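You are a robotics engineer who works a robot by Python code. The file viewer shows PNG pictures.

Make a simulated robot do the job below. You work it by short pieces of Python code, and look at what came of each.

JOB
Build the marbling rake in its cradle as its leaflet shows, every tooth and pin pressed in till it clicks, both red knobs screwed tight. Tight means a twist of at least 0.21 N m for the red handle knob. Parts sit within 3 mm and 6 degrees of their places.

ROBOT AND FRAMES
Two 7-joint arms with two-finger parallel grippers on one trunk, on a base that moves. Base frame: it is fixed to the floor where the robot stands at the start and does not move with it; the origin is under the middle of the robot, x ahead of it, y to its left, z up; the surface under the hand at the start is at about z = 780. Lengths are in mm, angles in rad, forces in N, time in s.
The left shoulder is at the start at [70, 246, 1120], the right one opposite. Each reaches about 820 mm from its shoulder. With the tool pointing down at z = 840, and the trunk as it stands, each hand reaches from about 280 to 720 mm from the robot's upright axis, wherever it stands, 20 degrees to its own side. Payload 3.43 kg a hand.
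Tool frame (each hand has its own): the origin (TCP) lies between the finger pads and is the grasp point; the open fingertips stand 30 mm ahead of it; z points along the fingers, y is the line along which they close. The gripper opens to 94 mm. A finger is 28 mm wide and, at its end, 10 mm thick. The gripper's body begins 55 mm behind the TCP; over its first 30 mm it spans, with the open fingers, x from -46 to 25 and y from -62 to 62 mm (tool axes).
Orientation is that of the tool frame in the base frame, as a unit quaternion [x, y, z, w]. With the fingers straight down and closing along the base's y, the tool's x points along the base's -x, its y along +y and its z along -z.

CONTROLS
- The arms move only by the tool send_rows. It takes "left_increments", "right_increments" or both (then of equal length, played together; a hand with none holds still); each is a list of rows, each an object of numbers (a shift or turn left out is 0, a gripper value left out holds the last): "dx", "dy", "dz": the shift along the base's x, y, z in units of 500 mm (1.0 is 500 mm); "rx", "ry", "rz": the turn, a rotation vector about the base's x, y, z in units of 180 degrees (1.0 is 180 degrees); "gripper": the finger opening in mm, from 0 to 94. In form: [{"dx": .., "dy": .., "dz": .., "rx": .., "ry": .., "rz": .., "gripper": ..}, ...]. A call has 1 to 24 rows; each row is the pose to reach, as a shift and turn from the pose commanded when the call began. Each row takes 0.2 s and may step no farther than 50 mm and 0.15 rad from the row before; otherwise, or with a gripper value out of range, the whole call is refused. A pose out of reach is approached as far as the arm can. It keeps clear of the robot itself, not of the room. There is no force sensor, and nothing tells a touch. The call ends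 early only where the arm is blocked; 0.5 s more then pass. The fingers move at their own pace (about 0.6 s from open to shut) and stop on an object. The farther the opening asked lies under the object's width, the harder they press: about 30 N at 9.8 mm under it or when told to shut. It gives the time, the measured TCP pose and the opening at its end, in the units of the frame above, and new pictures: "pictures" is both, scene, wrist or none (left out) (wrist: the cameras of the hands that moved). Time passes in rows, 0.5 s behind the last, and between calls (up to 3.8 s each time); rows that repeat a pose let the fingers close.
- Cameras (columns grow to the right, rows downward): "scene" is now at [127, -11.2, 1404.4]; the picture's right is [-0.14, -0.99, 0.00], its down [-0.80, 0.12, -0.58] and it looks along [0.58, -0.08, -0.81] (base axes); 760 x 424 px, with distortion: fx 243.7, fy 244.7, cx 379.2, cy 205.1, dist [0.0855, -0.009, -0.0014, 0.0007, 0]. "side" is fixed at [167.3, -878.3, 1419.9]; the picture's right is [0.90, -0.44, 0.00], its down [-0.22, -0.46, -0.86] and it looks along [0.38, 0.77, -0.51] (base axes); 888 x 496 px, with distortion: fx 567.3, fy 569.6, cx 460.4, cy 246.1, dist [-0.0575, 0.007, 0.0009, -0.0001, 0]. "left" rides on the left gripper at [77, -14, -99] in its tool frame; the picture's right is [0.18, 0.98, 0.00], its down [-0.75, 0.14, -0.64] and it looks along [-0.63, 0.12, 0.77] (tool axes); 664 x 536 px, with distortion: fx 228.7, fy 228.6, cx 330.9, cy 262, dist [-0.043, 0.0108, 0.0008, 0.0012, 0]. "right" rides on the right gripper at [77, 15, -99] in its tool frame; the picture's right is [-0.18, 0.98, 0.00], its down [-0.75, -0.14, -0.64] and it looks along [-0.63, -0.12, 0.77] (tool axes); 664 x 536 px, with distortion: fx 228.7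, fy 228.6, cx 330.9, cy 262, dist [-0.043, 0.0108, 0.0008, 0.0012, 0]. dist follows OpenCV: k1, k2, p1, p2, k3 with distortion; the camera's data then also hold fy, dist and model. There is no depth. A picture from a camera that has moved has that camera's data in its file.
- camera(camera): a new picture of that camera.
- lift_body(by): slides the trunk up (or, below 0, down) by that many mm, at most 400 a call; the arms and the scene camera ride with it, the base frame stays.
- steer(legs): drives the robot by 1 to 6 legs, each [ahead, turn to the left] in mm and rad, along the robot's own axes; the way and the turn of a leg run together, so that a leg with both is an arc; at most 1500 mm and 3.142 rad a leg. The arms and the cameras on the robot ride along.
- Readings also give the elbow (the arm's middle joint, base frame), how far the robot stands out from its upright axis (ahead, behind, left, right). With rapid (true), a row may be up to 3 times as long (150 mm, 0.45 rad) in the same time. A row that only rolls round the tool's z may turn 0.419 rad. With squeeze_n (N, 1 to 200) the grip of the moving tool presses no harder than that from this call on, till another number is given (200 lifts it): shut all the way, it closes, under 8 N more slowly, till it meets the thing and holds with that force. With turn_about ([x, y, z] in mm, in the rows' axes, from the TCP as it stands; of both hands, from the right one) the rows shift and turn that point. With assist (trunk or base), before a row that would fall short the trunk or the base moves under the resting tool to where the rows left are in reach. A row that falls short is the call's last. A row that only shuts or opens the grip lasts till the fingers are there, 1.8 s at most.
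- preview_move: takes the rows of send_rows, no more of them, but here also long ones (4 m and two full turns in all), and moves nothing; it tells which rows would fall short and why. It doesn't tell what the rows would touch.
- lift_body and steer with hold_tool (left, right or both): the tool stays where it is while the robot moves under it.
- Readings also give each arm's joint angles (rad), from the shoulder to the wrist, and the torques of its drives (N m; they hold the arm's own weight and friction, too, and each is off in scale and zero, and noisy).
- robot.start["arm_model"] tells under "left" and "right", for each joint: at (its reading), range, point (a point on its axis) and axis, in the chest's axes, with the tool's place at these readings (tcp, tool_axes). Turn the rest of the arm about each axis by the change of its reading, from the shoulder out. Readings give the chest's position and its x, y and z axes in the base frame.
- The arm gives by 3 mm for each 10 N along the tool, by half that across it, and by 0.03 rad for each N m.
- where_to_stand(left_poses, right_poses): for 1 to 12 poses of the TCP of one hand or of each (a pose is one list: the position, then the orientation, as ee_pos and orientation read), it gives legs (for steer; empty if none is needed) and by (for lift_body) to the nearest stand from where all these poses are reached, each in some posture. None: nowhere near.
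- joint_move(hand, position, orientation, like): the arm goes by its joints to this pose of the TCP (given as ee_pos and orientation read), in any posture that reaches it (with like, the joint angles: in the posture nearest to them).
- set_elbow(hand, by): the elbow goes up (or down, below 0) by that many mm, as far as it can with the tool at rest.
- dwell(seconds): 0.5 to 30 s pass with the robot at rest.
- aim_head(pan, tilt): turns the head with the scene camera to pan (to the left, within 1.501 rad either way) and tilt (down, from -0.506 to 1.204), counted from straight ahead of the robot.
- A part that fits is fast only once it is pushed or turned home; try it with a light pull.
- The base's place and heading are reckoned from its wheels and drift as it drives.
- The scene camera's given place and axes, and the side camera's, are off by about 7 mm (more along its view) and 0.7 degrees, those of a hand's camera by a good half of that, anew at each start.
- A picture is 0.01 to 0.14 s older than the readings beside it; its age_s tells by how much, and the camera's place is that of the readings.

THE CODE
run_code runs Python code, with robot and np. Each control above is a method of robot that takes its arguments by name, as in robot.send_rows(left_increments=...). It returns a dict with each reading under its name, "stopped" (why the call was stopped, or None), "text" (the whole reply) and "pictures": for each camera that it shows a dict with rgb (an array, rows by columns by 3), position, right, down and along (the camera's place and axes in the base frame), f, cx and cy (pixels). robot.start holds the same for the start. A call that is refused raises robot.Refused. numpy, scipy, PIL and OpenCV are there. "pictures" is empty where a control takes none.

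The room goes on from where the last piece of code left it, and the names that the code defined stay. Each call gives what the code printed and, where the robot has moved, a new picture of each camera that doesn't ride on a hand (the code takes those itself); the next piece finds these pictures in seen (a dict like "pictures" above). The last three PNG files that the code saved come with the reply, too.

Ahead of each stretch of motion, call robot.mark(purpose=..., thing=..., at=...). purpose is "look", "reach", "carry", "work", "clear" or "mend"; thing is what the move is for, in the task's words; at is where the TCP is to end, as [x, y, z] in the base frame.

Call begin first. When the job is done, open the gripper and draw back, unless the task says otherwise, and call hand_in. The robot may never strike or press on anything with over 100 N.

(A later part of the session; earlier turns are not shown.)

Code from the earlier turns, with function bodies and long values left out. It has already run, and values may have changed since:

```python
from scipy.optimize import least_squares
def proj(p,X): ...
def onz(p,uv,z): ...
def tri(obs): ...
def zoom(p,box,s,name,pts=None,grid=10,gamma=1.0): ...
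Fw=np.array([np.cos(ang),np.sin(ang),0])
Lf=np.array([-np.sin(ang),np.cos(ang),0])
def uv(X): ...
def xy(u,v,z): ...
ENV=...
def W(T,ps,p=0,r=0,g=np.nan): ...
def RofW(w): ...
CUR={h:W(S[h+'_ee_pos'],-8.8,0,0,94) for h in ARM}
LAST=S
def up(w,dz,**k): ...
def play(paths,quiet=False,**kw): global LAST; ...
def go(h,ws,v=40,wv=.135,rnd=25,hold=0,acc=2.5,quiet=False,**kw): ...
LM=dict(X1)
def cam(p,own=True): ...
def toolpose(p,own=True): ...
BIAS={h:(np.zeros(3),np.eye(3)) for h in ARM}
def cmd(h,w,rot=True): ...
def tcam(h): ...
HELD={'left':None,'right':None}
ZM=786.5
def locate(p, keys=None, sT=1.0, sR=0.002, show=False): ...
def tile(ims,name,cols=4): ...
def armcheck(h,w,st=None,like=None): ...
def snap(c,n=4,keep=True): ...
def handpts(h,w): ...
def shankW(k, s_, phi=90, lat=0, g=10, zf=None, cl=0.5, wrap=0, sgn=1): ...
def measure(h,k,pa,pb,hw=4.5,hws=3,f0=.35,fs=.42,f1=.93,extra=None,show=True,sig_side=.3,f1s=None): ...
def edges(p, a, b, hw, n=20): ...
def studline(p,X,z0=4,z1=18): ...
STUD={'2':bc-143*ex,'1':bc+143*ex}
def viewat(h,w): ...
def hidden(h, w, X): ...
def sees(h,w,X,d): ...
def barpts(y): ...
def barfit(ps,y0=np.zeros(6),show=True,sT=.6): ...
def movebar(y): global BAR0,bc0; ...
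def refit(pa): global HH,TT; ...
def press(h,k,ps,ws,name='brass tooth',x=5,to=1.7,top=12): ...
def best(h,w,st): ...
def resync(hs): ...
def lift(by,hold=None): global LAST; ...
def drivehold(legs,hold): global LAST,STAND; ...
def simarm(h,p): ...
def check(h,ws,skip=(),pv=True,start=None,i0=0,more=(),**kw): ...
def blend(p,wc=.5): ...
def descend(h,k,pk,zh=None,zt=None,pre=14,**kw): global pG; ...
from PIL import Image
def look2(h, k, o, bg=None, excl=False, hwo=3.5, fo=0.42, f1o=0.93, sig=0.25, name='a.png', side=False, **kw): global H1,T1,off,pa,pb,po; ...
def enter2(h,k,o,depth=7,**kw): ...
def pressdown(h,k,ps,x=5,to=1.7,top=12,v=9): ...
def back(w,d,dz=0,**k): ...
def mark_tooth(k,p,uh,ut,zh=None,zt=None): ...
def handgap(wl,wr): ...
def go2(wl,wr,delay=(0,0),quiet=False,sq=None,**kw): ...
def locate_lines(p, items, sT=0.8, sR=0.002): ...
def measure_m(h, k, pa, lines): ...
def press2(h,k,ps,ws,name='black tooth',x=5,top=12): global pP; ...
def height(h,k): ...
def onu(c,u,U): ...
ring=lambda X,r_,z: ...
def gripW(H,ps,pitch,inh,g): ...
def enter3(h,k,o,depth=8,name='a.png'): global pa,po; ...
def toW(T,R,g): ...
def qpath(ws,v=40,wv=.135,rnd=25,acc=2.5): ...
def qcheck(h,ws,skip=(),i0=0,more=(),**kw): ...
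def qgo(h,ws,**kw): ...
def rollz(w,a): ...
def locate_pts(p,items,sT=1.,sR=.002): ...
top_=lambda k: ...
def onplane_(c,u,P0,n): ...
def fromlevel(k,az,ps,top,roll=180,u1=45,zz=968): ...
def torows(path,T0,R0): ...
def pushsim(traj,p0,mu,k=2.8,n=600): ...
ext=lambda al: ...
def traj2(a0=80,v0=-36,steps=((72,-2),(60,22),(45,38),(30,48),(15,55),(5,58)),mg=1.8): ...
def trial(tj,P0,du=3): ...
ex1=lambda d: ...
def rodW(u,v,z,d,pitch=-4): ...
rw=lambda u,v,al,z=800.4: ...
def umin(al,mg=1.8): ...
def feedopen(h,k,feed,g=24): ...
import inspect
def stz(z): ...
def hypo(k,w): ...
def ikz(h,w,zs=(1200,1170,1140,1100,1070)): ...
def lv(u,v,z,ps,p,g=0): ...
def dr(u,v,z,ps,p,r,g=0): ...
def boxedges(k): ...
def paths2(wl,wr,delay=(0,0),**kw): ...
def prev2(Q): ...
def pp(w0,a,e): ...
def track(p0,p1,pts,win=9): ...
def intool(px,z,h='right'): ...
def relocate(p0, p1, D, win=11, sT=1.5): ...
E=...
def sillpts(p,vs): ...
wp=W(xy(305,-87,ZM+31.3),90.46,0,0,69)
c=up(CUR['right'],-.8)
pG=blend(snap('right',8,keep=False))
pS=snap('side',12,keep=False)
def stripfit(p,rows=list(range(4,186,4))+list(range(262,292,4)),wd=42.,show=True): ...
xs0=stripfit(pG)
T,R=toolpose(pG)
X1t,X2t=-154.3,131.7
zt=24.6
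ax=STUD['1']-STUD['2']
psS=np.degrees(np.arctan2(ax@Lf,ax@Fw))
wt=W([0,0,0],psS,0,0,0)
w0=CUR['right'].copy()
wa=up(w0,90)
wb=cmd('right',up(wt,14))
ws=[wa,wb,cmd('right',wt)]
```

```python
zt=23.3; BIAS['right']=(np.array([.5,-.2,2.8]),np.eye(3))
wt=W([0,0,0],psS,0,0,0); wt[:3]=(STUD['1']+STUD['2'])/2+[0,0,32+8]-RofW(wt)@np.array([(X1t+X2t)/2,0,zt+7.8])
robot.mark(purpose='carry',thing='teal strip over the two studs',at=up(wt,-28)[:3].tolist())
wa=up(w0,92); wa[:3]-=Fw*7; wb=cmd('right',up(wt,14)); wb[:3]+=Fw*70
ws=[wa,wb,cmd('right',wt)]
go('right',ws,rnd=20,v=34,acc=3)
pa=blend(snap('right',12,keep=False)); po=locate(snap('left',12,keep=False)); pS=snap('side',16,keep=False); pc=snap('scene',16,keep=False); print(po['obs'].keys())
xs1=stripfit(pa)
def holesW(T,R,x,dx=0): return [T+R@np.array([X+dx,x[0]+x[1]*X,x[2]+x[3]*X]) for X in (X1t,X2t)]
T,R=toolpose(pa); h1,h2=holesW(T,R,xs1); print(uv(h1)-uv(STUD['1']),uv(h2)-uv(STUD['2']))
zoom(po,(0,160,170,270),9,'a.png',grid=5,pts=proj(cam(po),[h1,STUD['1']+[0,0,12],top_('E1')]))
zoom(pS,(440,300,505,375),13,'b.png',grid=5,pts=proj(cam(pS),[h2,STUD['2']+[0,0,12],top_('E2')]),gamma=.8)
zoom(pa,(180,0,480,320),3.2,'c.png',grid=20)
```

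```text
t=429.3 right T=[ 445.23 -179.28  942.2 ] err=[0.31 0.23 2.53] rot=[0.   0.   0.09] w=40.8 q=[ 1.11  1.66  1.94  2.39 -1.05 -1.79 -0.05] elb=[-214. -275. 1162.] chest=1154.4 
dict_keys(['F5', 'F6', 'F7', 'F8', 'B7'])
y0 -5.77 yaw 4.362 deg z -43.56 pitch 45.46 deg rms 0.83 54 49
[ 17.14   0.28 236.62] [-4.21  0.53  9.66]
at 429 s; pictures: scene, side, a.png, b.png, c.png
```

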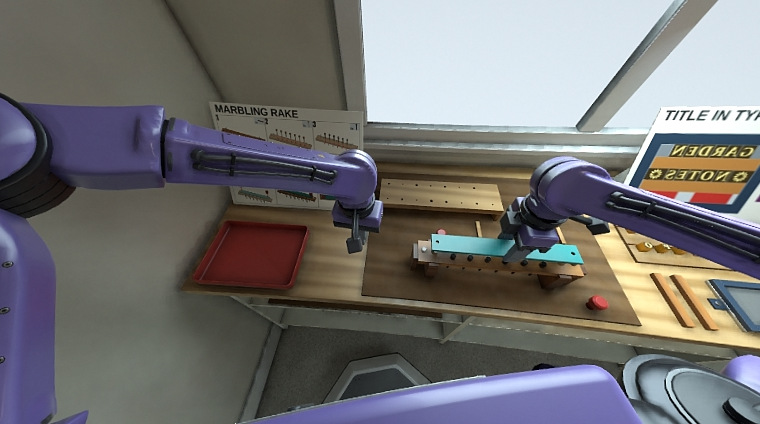

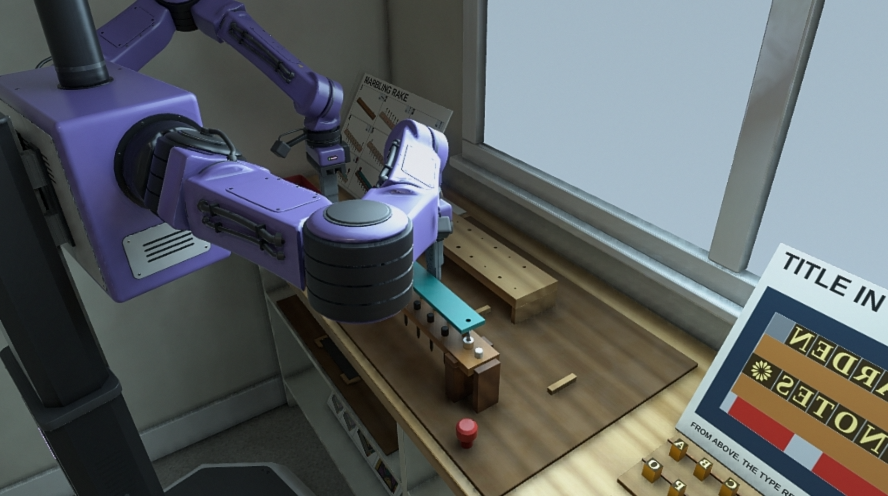

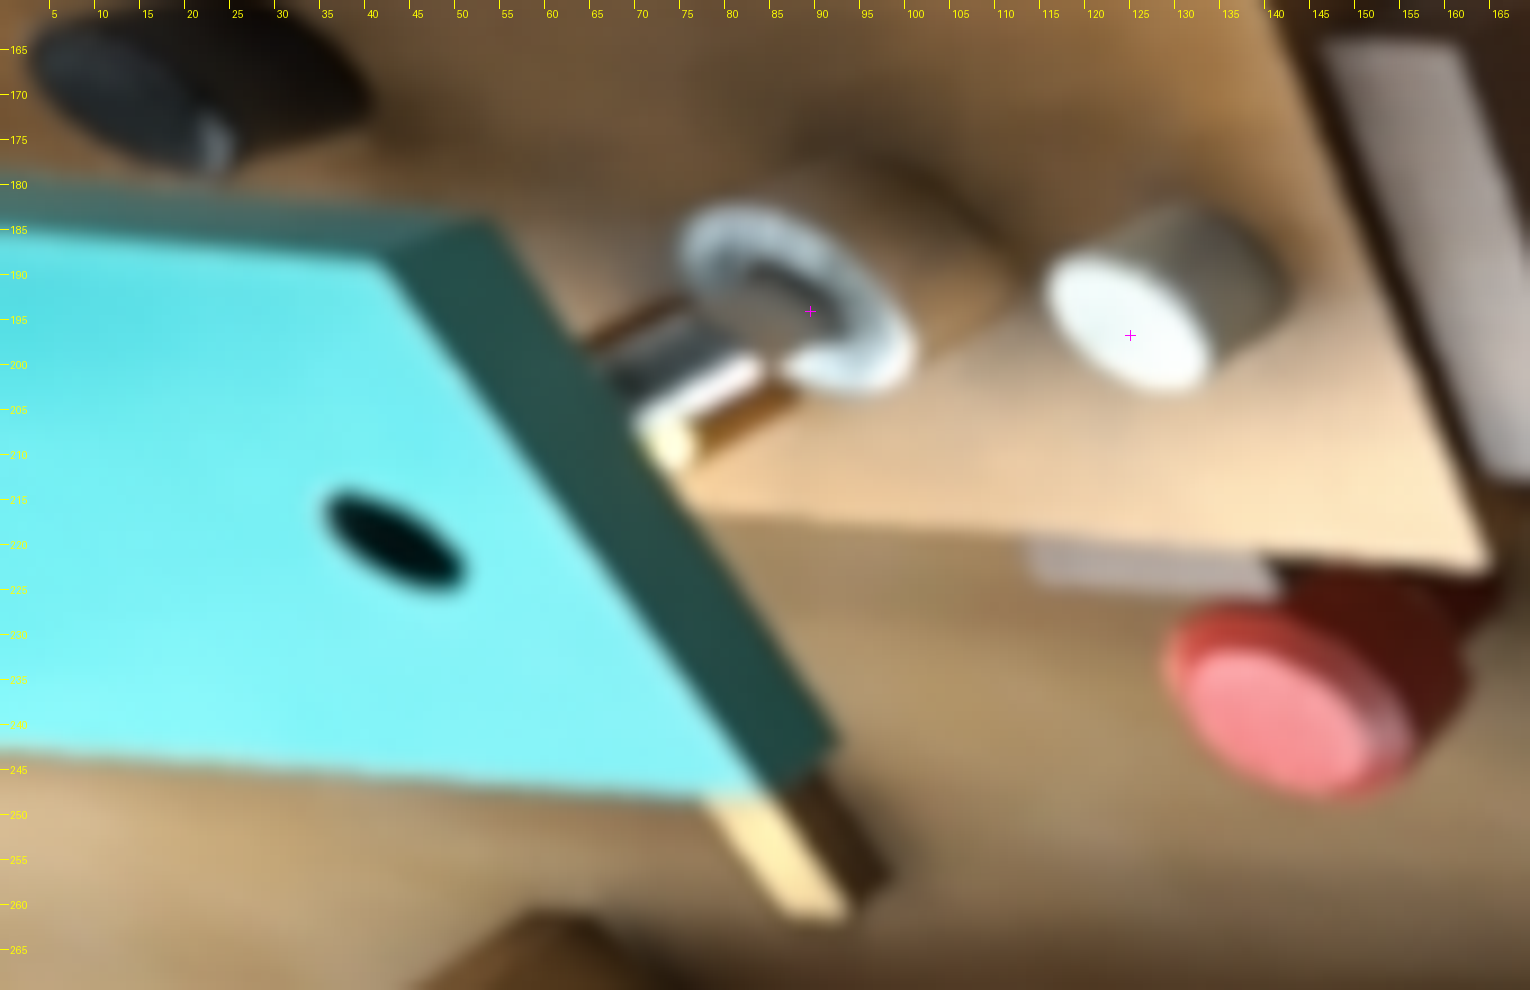

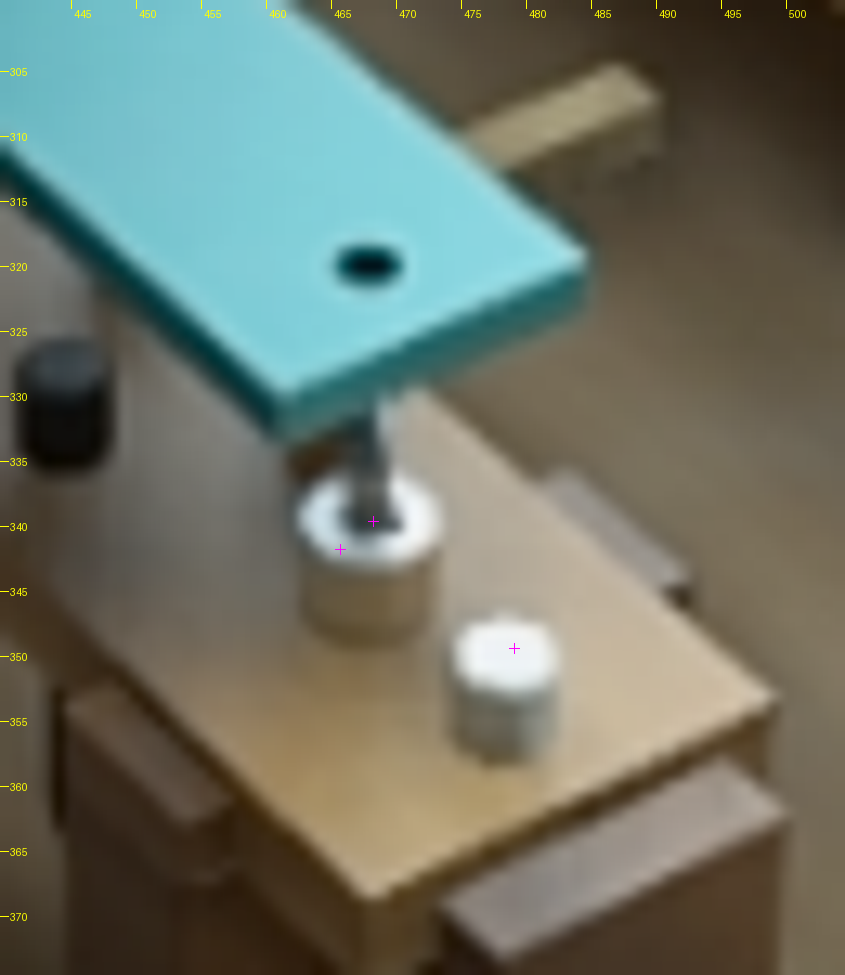

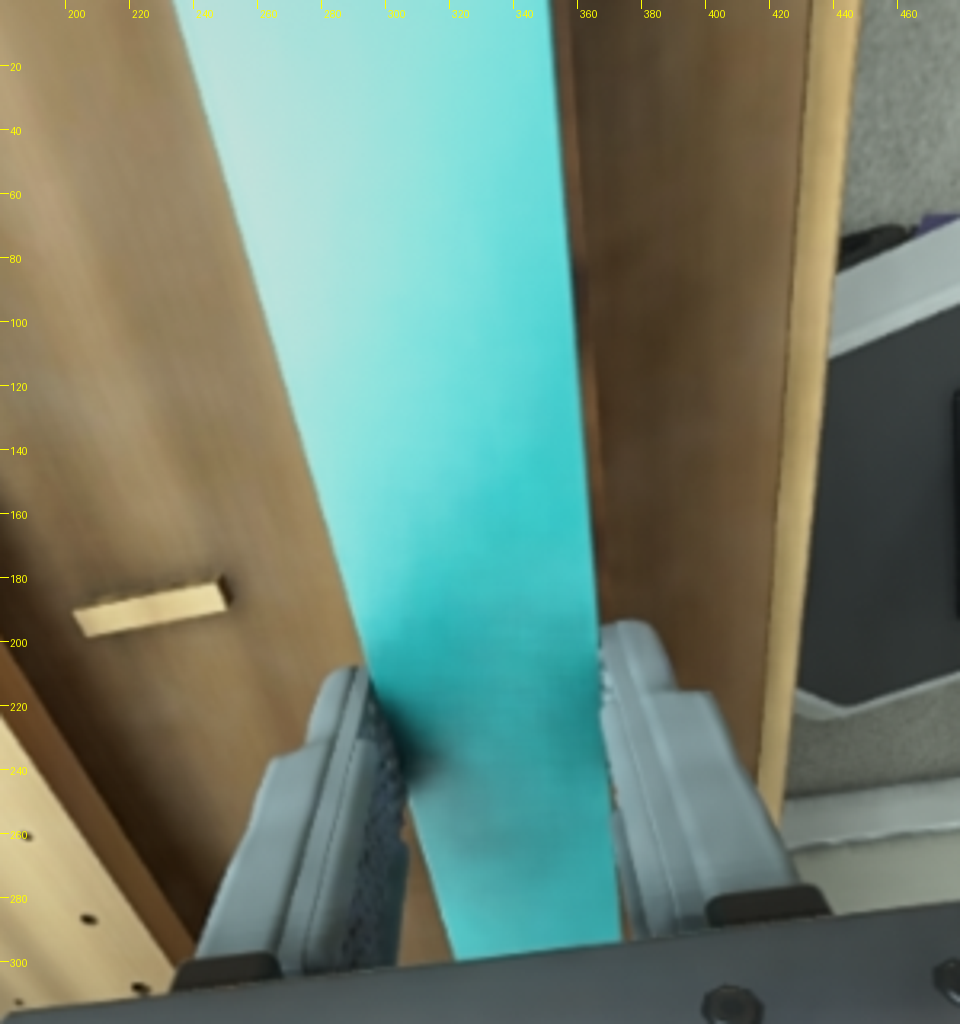

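```python
src=inspect.getsource(stripfit).replace("s=(a[...,1]+a[...,2])/2-a[...,0]","s=np.maximum((a[...,1]+a[...,2])/2-a[...,0],np.where(a[...,1]>a[...,0]+8,a[...,2]-150,0))")
exec(src); xs1=stripfit(pa)
T,R=toolpose(pa); h1,h2=holesW(T,R,xs1); print('model',uv(h1)-uv(STUD['1']),uv(h2)-uv(STUD['2']))
def blob(p,c0,r,dark=True):
    g=p['rgb'].astype(float)[...,1]; x0,y0=int(round(c0[0])),int(round(c0[1])); sub=g[y0-r:y0+r+1,x0-r:x0+r+1]
    bg=np.median(np.r_[sub[0],sub[-1],sub[:,0],sub[:,-1]]); w=np.clip((bg-sub)/(bg-sub.min()) if dark else (sub-bg)/(sub.max()-bg),0,1); w=np.clip((w-.25)/.5,0,1)
    yy,xx=np.mgrid[y0-r:y0+r+1,x0-r:x0+r+1]; return np.array([(w*xx).sum(),(w*yy).sum()])/w.sum()
uT1=blob(po,(43.6,219.9),10); uT2=blob(pS,(467.9,319.9),4); print(uT1,uT2)
po=locate_pts(po,[(top_('E1'),(124.7,195.5)),(top_('L1'),(13.9,171.3)),(STUD['1']+[0,0,12],(88.2,192.9)),(STUD['1']+[0,0,32],(63.8,205.0))]+[(LM[k],po['obs'][k]) for k in po['obs']])
for z in (h1[2]-1,h1[2],h1[2]+1): print('T1 by observer',uv(onz(cam(po),uT1,z))-uv(STUD['1']))
print('corners',[ (uv(onz(cam(po),np.array(u_),h1[2]))-uv(STUD['1'])).round(1) for u_ in ((41.2,188.6),(85.6,248.4))])
rS=np.array([467.95,339.4])-proj(cam(pS),STUD['2']+[0,0,12])[0]; print('side residual',rS,np.array([478.45,349.9])-proj(cam(pS),top_('E2'))[0])
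for z in (h2[2]-1,h2[2],h2[2]+1): print('T2 by side',uv(onz(cam(pS),uT2-rS,z))-uv(STUD['2']))
u=proj(cam(pc),[h1,h2,top_('E1'),top_('E2')]); print(u)
tile([zoom(pc,(412,225,457,265),20,None,grid=5,pts=u),zoom(pc,(552,235,597,275),20,None,grid=5,pts=u)],'a.png')
```

```text
y0 -5.77 yaw 4.361 deg z -43.55 pitch 45.45 deg rms 0.80 54 49
model [ 17.14   0.28 236.58] [-4.2   0.53  9.67]
[ 43.36 219.79] [467.83 319.93]
res [[-0.3, 0.17], [-1.39, -0.16], [0.66, 0.2], [0.69, 0.1], [-0.14, -0.19], [-0.07, -0.13], [-0.01, -0.13], [0.14, 0.01], [-0.1, 0.0]] [ 1.37  0.59 -0.23]
T1 by observer [-125.89  259.04  235.58]
T1 by observer [-126.57  260.42  236.58]
T1 by observer [-127.26  261.8   237.58]
corners [array([-115.3,  253.5,  236.6]), array([-137.7,  253.1,  236.6])]
side residual [-0.29 -0.23] [-0.6   0.51]
T2 by side [29.08 40.74  8.67]
T2 by side [28.32 39.71  9.67]
T2 by side [27.57 38.68 10.67]
[[456.4  182.53]
 [562.06 261.84]
 [423.74 248.  ]
 [575.13 260.86]]
at 429 s; pictures: a.png
```

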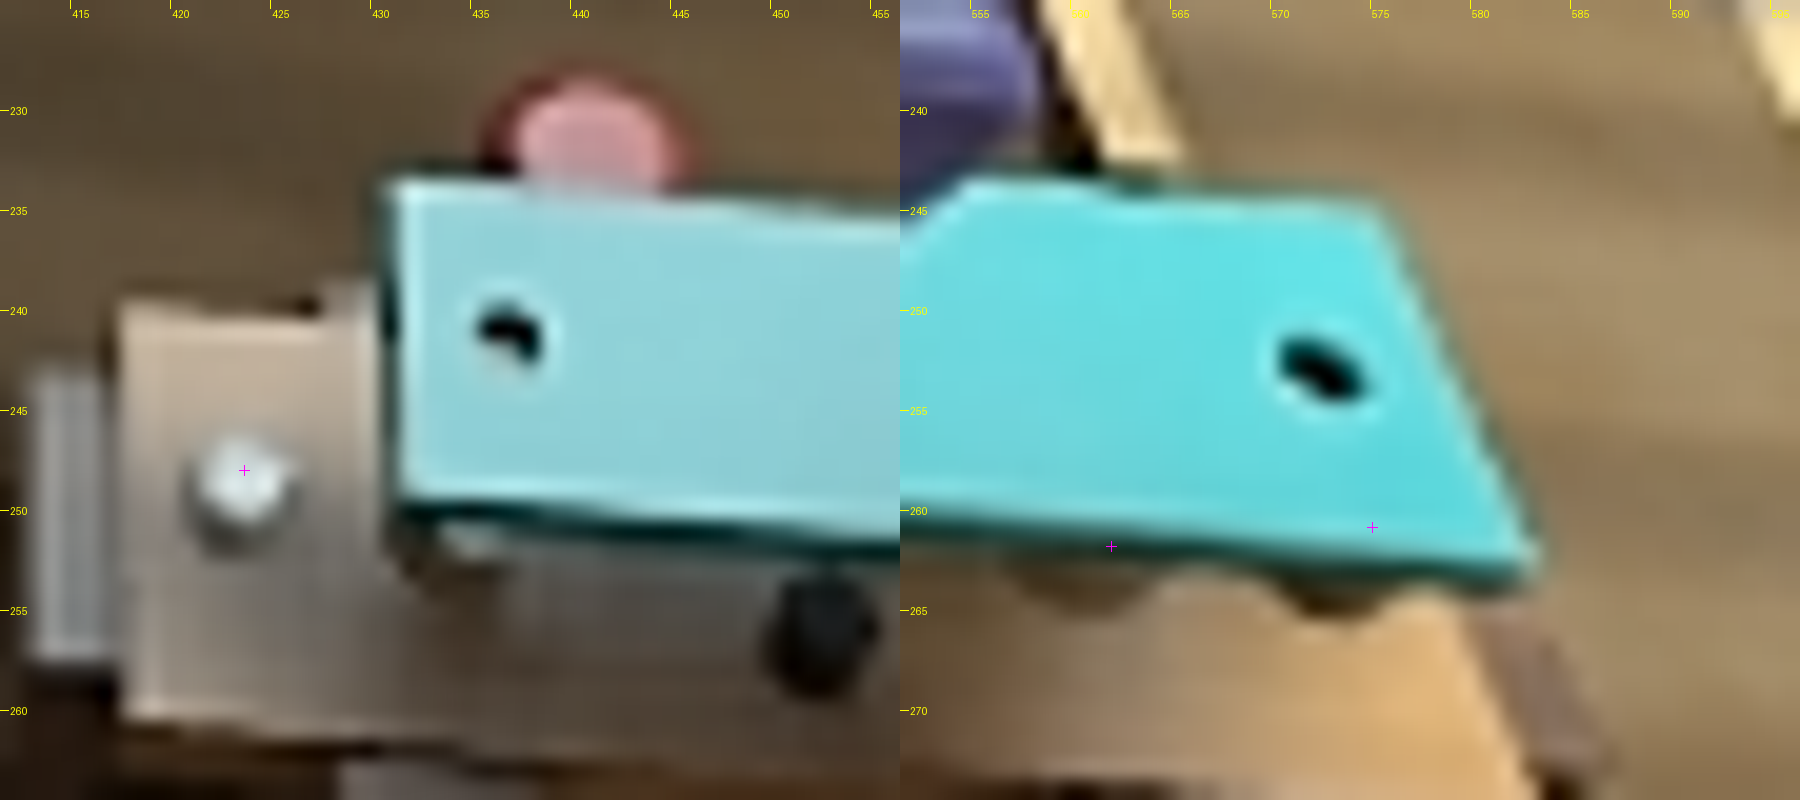

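```python
def stripfit(p,x0=None,wd=42.):
    x0=xs0 if x0 is None else x0; a=p['rgb'].astype(float)[...,2]; tc=tcam('right'); P={}
    for sg in (-1,1):
        X=np.r_[np.linspace(22,95,60),np.linspace(-75,-35,12)]; u=proj(tc,np.c_[X,x0[0]+x0[1]*X+sg*wd/2,x0[2]+x0[3]*X]); L=[]
        for (cx,cy) in u:
            r=int(round(cy)); c=int(round(cx))
            if r<1: continue
            xs=np.arange(c-4,c+5); y=a[r,xs]; lo,hi=y[:2].mean(),y[-2:].mean()
            if (hi-lo)*sg>-30: continue
            L.append((xs[-1]+.5-((y-lo)/(hi-lo)).sum(),r))
        P[sg]=np.array(L)
    def res(x):
        out=[]
        for sg,P_ in P.items():
            X=np.array([onplane_(tc,u_,np.array([0,0,x[2]]),np.array([-x[3],0,1.])) for u_ in P_]); out.append(X[:,1]-(x[0]+x[1]*X[:,0]+sg*wd/2))
        return np.concatenate(out)
    s_=least_squares(res,x0,loss='cauchy',f_scale=.1); x=s_.x
    print('y0 %.2f yaw %.3f deg z %.2f pitch %.2f deg rms %.2f'%(x[0],np.degrees(x[1]),x[2],np.degrees(x[3]),np.median(np.abs(s_.fun))),len(P[1]),len(P[-1])); return x
stripfit(pG); xs1=stripfit(pa)
T,R=toolpose(pa); h1,h2=holesW(T,R,xs1); print('model',uv(h1)-uv(STUD['1']),uv(h2)-uv(STUD['2']))
for z in (46,47,48,49): print('T1 by observer',uv(onz(cam(po),uT1,871.4+z))-uv(STUD['1']),'width',np.linalg.norm(np.diff(onz(cam(po),np.array([(41.2,188.6),(85.6,248.4)]),871.4+z),axis=0)).round(2))
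for z in (46,47,48,49): print('T2 by side',uv(onz(cam(pS),uT2-rS,871.4+z))-uv(STUD['2']))
rc=np.array([423.6,248.5])-proj(cam(pc),top_('E1'))[0]
print('T1 tri',uv(tri([(cam(po),uT1),(cam(pc),np.array([436.8,241.7])-rc)])[0])-uv(STUD['1']))
print('T2 tri',uv(tri([(cam(pS),uT2-rS),(cam(pc),np.array([572.55,253.0])-rc)])[0])-uv(STUD['2']))
```

```text
y0 -0.08 yaw 0.515 deg z 23.10 pitch -0.14 deg rms 0.03 68 69
y0 -0.14 yaw 0.497 deg z 22.59 pitch 0.04 deg rms 0.03 68 69
model [ 1.1   0.13 48.15] [-0.96  0.56 47.91]
T1 by observer [ 3.55 -2.69 46.05] width 42.52
T1 by observer [ 2.87 -1.31 47.05] width 42.17
T1 by observer [ 2.19  0.07 48.05] width 41.83
T1 by observer [ 1.5   1.45 49.05] width 41.49
T2 by side [ 0.9   2.23 46.  ]
T2 by side [ 0.15  1.2  47.  ]
T2 by side [-0.61  0.17 48.  ]
T2 by side [-1.36 -0.86 49.  ]
T1 tri [ 1.97  0.26 48.13]
T2 tri [-0.12 -0.19 48.72]
at 429 s; pictures: none, as the robot has not moved
```

```python
c=CUR['right'].copy(); c[:3]+=-Fw*.64-Lf*.15; c[3]+=.54
play({'right':np.array([up(c,-2.5),up(c,-5.5)])})
E1px=np.array([124.7,195.5]); po0=po
def stripnow(z_guess,uT1g,uT2g):
    global pa,po,pS,pc,uT1,uT2,xs1
    pa=blend(snap('right',12,keep=False)); po=snap('left',12,keep=False); pS=snap('side',16,keep=False); pc=snap('scene',16,keep=False)
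    q=track(po0,po,[E1px,(13.9,171.3),(140,238),(108,327)],10); print('observer drift',(q-[E1px,(13.9,171.3),(140,238),(108,327)]).round(2).tolist())
    xs1=stripfit(pa); T,R=toolpose(pa); h1,h2=holesW(T,R,xs1); print('model',uv(h1)-uv(STUD['1']),uv(h2)-uv(STUD['2']))
    uT1=blob(po,proj(cam(po0),h1)[0],10); uT2=blob(pS,proj(cam(pS),h2)[0],4); dr_=q[0]-E1px
    for dz in (-.7,0,.7): print('T1',uv(onz(cam(po0),uT1-dr_,h1[2]+dz))-uv(STUD['1']),'T2',uv(onz(cam(pS),uT2-rS,h2[2]+dz))-uv(STUD['2']))
    i1=zoom(po,(20,170,140,260),8.5,None,grid=5,pts=[uT1]); i2=zoom(pS,(445,305,500,365),13,None,grid=5,pts=[uT2],gamma=.8); im=Image.new('RGB',(i1.width+i2.width,max(i1.height,i2.height))); im.paste(i1,(0,0)); im.paste(i2,(i1.width,0)); im.save('a.png')
    return h1,h2
h1,h2=stripnow(42,None,None)
```

```text
t=430.3 right T=[ 443.54 -180.    937.3 ] err=[-0.77 -0.24  3.13] rot=[0.   0.   0.19] w=40.8 q=[ 1.11  1.66  1.92  2.39 -1.08 -1.77 -0.06] elb=[-213. -274. 1161.] chest=1154.4 
observer drift [[0.3, 0.11], [5.85, -3.27], [0.18, -0.19], [-0.09, -0.39]]
y0 -0.12 yaw 0.486 deg z 22.56 pitch 0.09 deg rms 0.03 68 69
model [-1.89 -0.18 43.11] [-0.67  0.27 42.62]
T1 [-1.09  0.89 42.41] T2 [-0.61  0.94 41.92]
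T1 [-1.53  1.81 43.11] T2 [-1.13  0.22 42.62]
T1 [-1.97  2.73 43.81] T2 [-1.65 -0.49 43.32]
at 430 s; pictures: scene, side, a.png
```

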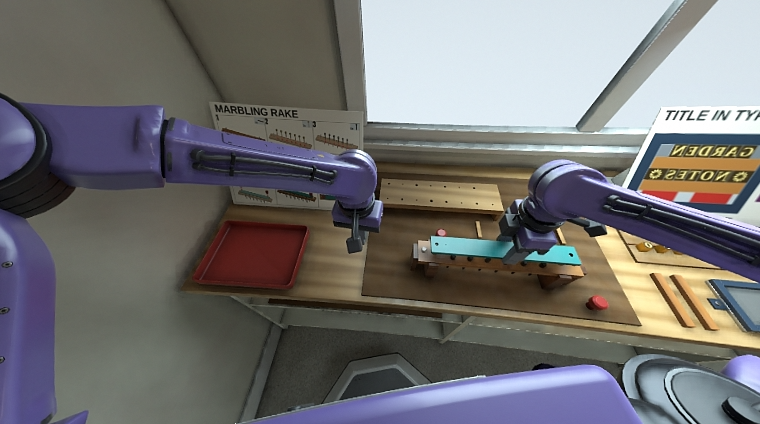

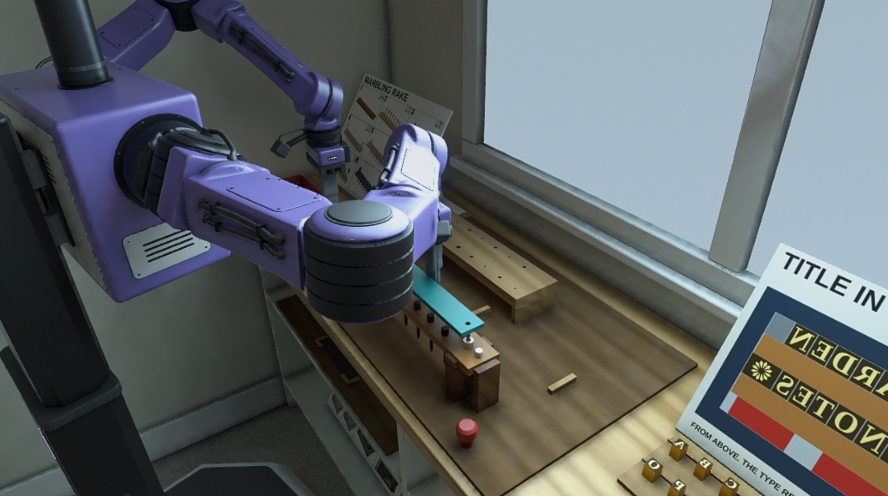

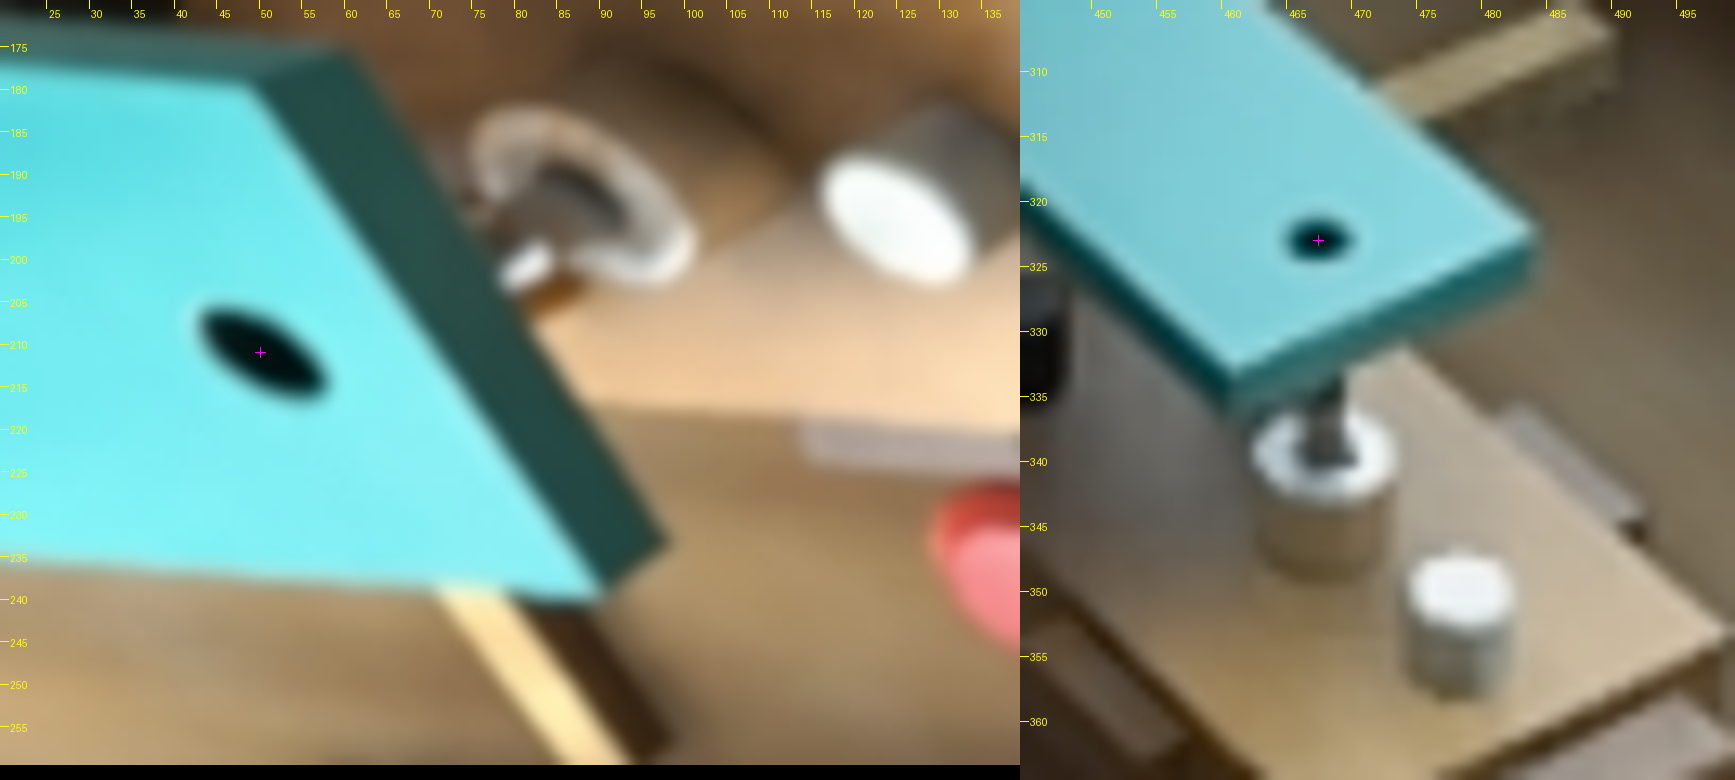

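```python
c=CUR['right'].copy(); c[:3]+=Fw*.75-Lf*.4
play({'right':np.array([up(c,-.8),up(c,-3),up(c,-5.5),up(c,-8.5)])})
h1,h2=stripnow(34,None,None); print(LAST['right_joint torques'])
```

```text
t=431.5 right T=[ 445.64 -180.38  927.6 ] err=[ 0.53 -0.34  1.93] rot=[0.   0.   0.19] w=40.8 q=[ 1.1   1.65  1.9   2.38 -1.11 -1.75 -0.07] elb=[-213. -275. 1161.] chest=1154.4 
observer drift [[0.5, -0.07], [8.06, -5.27], [0.22, -0.19], [0.08, -0.14]]
y0 -0.13 yaw 0.485 deg z 22.60 pitch 0.05 deg rms 0.03 68 69
model [-0.5  -0.73 33.88] [ 0.73 -0.28 33.56]
T1 [ 2.11 -3.09 33.18] T2 [ 2.85  2.03 32.86]
T1 [ 1.68 -2.21 33.88] T2 [ 2.33  1.33 33.56]
T1 [ 1.26 -1.33 34.58] T2 [ 1.81  0.63 34.26]
[5.47, 6.23, 6.55, 0.38, -0.06, 0.02, 0.05]
at 432 s; pictures: scene, side, a.png
```

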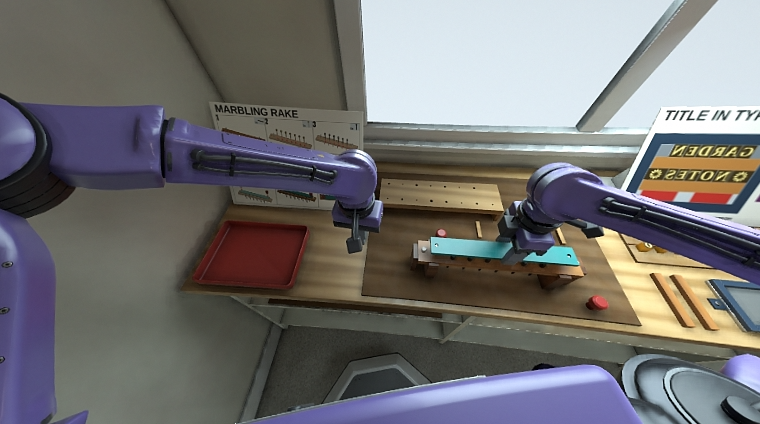

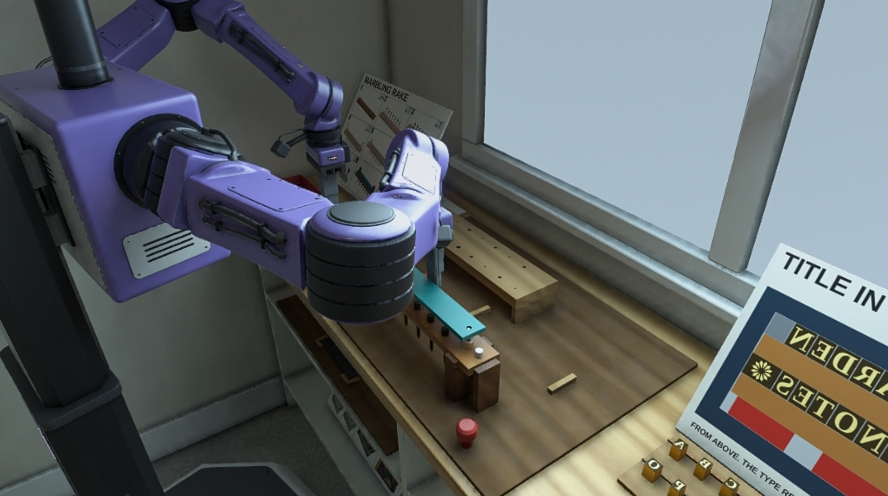

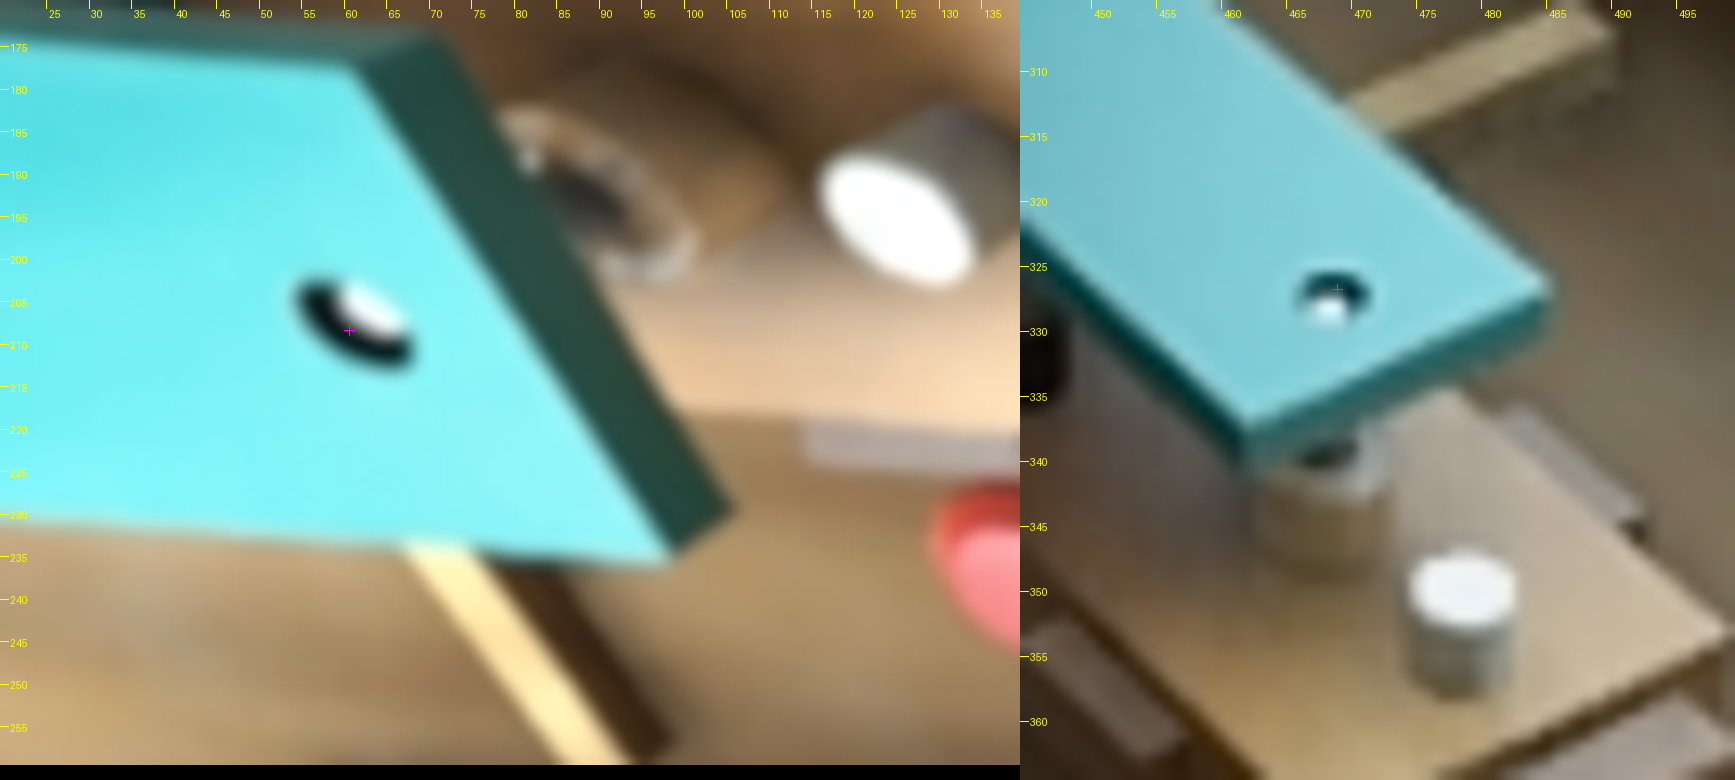

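```python
for z in (33,33.7,34.4):
    a=uv(onz(cam(po0),np.array([61.2,207.7]),871.4+z))-uv(onz(cam(po0),np.array([63.9,205.6]),871.4+32)); b=uv(onz(cam(pS),np.array([468.55,327.35]),871.4+z))-uv(onz(cam(pS),np.array([468.3,328.2]),871.4+32))
    cs=onz(cam(po0),np.array([(60.6,177.2),(98.8,236.2)]),871.4+z)
    print(z,a,b,'end mid',uv(cs.mean(0))-uv(STUD['1']))
print('before',uv(onz(cam(po0),np.array([(48.6,179.7),(90.4,240.3)]),871.4+42.2).mean(0))-uv(STUD['1']))
tile([zoom(po,(50,197,73,218),38,None,grid=2),zoom(pS,(462,321,475,333),66,None,grid=1)],'a.png')
```

```text
33 [ 1.19 -1.59  1.  ] [0.7  0.37 1.  ] end mid [ 1.59 10.95 33.05]
33.7 [ 0.76 -0.71  1.7 ] [ 0.18 -0.34  1.7 ] end mid [ 1.17 11.75 33.75]
34.4 [0.34 0.16 2.4 ] [-0.34 -1.04  2.4 ] end mid [ 0.75 12.56 34.45]
before [-0.84 13.7  42.25]
at 432 s; pictures: a.png
```

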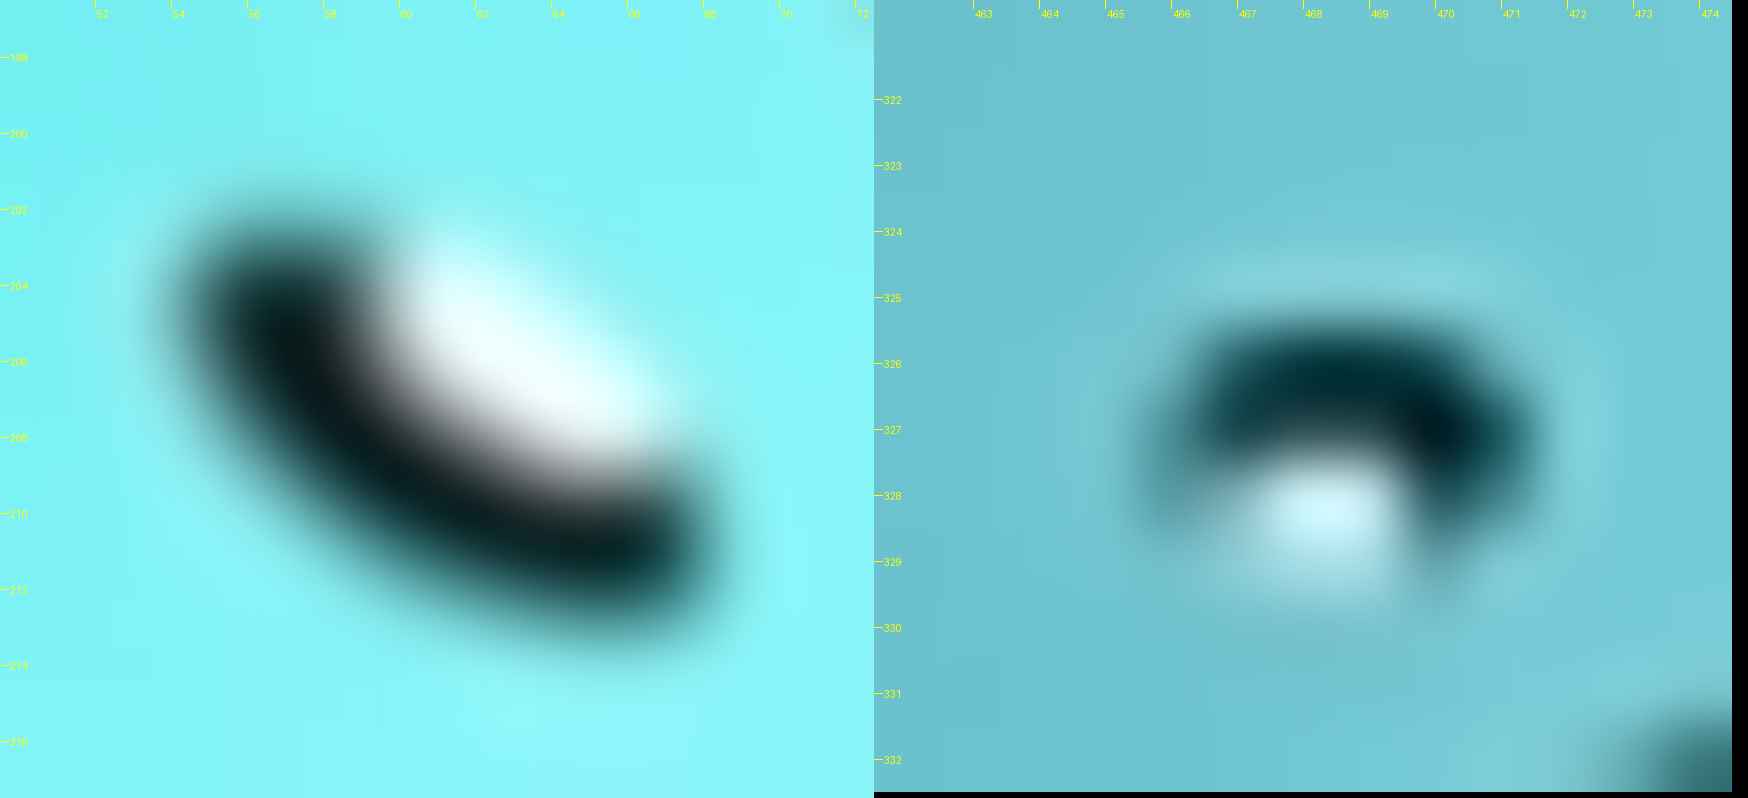

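```python
c=CUR['right'].copy(); c[:3]+=-Fw*.4+Lf*.45
play({'right':np.array([up(c,-1.5),up(c,-4),up(c,-6.5),up(c,-9)])})
pa=blend(snap('right',12,keep=False)); po=snap('left',12,keep=False); pS=snap('side',16,keep=False); xs1=stripfit(pa); print(LAST['right_joint torques'])
def stripview(zs):
    i1=zoom(po,(30,160,150,250),8.5,None,grid=5,pts=proj(cam(po0),[STUD['1']+[0,0,z] for z in zs])); i2=zoom(pS,(445,305,500,365),13,None,grid=5,pts=proj(cam(pS),[STUD['2']+[0,0,z] for z in zs]),gamma=.8); im=Image.new('RGB',(i1.width+i2.width,max(i1.height,i2.height))); im.paste(i1,(0,0)); im.paste(i2,(i1.width,0)); im.save('a.png')
stripview((20,25,28))
```

```text
t=432.7 right T=[ 444.52 -178.89  920.3 ] err=[-0.12  0.77  3.63] rot=[0.   0.   0.19] w=40.8 q=[ 1.09  1.64  1.88  2.38 -1.14 -1.72 -0.08] elb=[-209. -273. 1158.] chest=1154.4 
y0 -0.21 yaw 0.493 deg z 21.79 pitch 0.29 deg rms 0.02 68 69
[5.49, 5.41, 6.51, 0.61, 0.13, 0.16, 0.03]
at 433 s; pictures: scene, side, a.png
```

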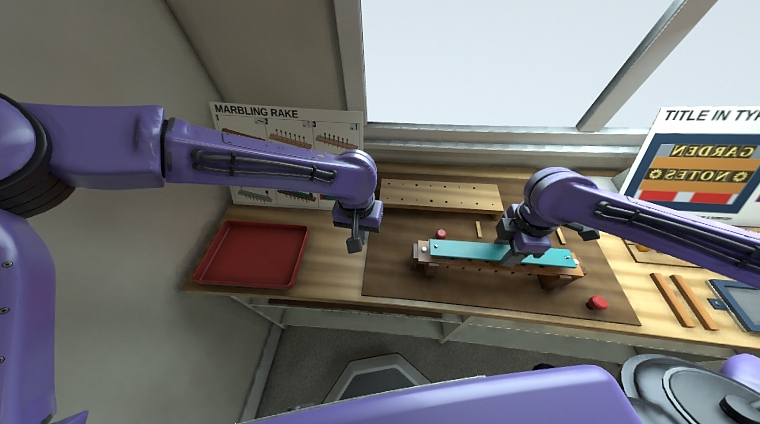

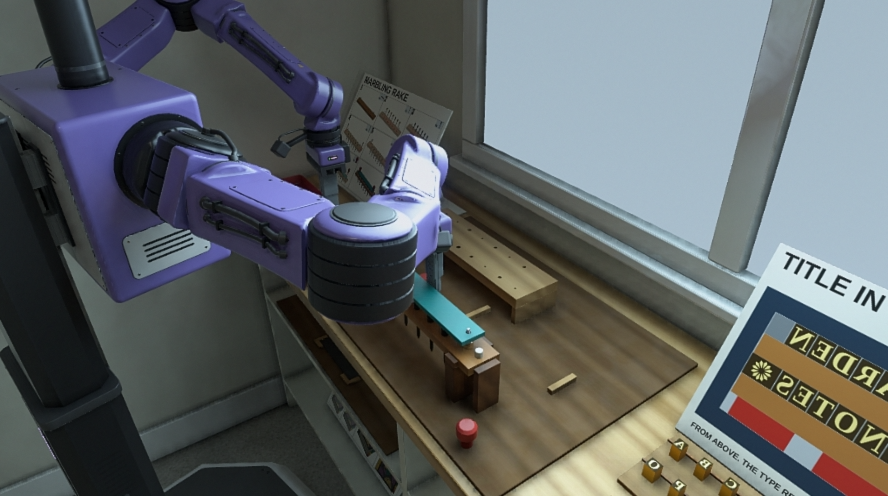

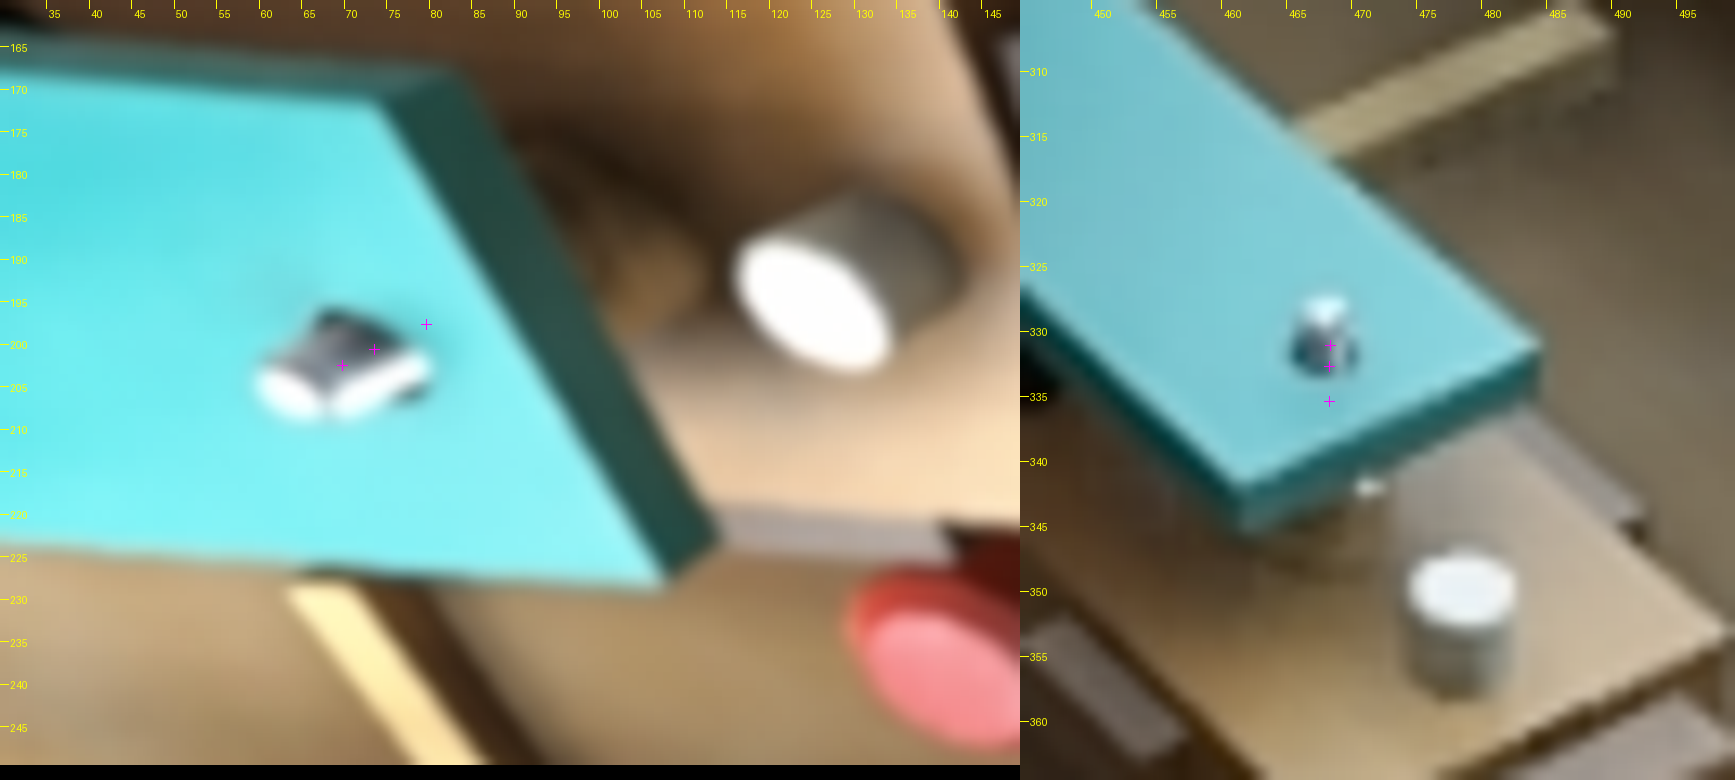

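```python
c=CUR['right'].copy(); c[:3]+=Fw*.15
play({'right':np.array([up(c,-2),up(c,-4),up(c,-6)])})
pa=blend(snap('right',12,keep=False)); po=snap('left',12,keep=False); pS=snap('side',16,keep=False); xs1=stripfit(pa); print(LAST['right_joint torques'])
stripview((20,25,28))
```

```text
t=433.4 right T=[ 445.13 -179.68  914.4 ] err=[ 0.34 -0.05  3.73] rot=[0.   0.   0.19] w=40.8 q=[ 1.08  1.64  1.87  2.37 -1.16 -1.7  -0.09] elb=[-212. -274. 1158.] chest=1154.4 
y0 -0.29 yaw 0.473 deg z 20.84 pitch 0.27 deg rms 0.05 68 69
[5.56, 5.82, 6.45, 0.5, 0.01, -0.13, 0.04]
at 433 s; pictures: scene, side, a.png
```

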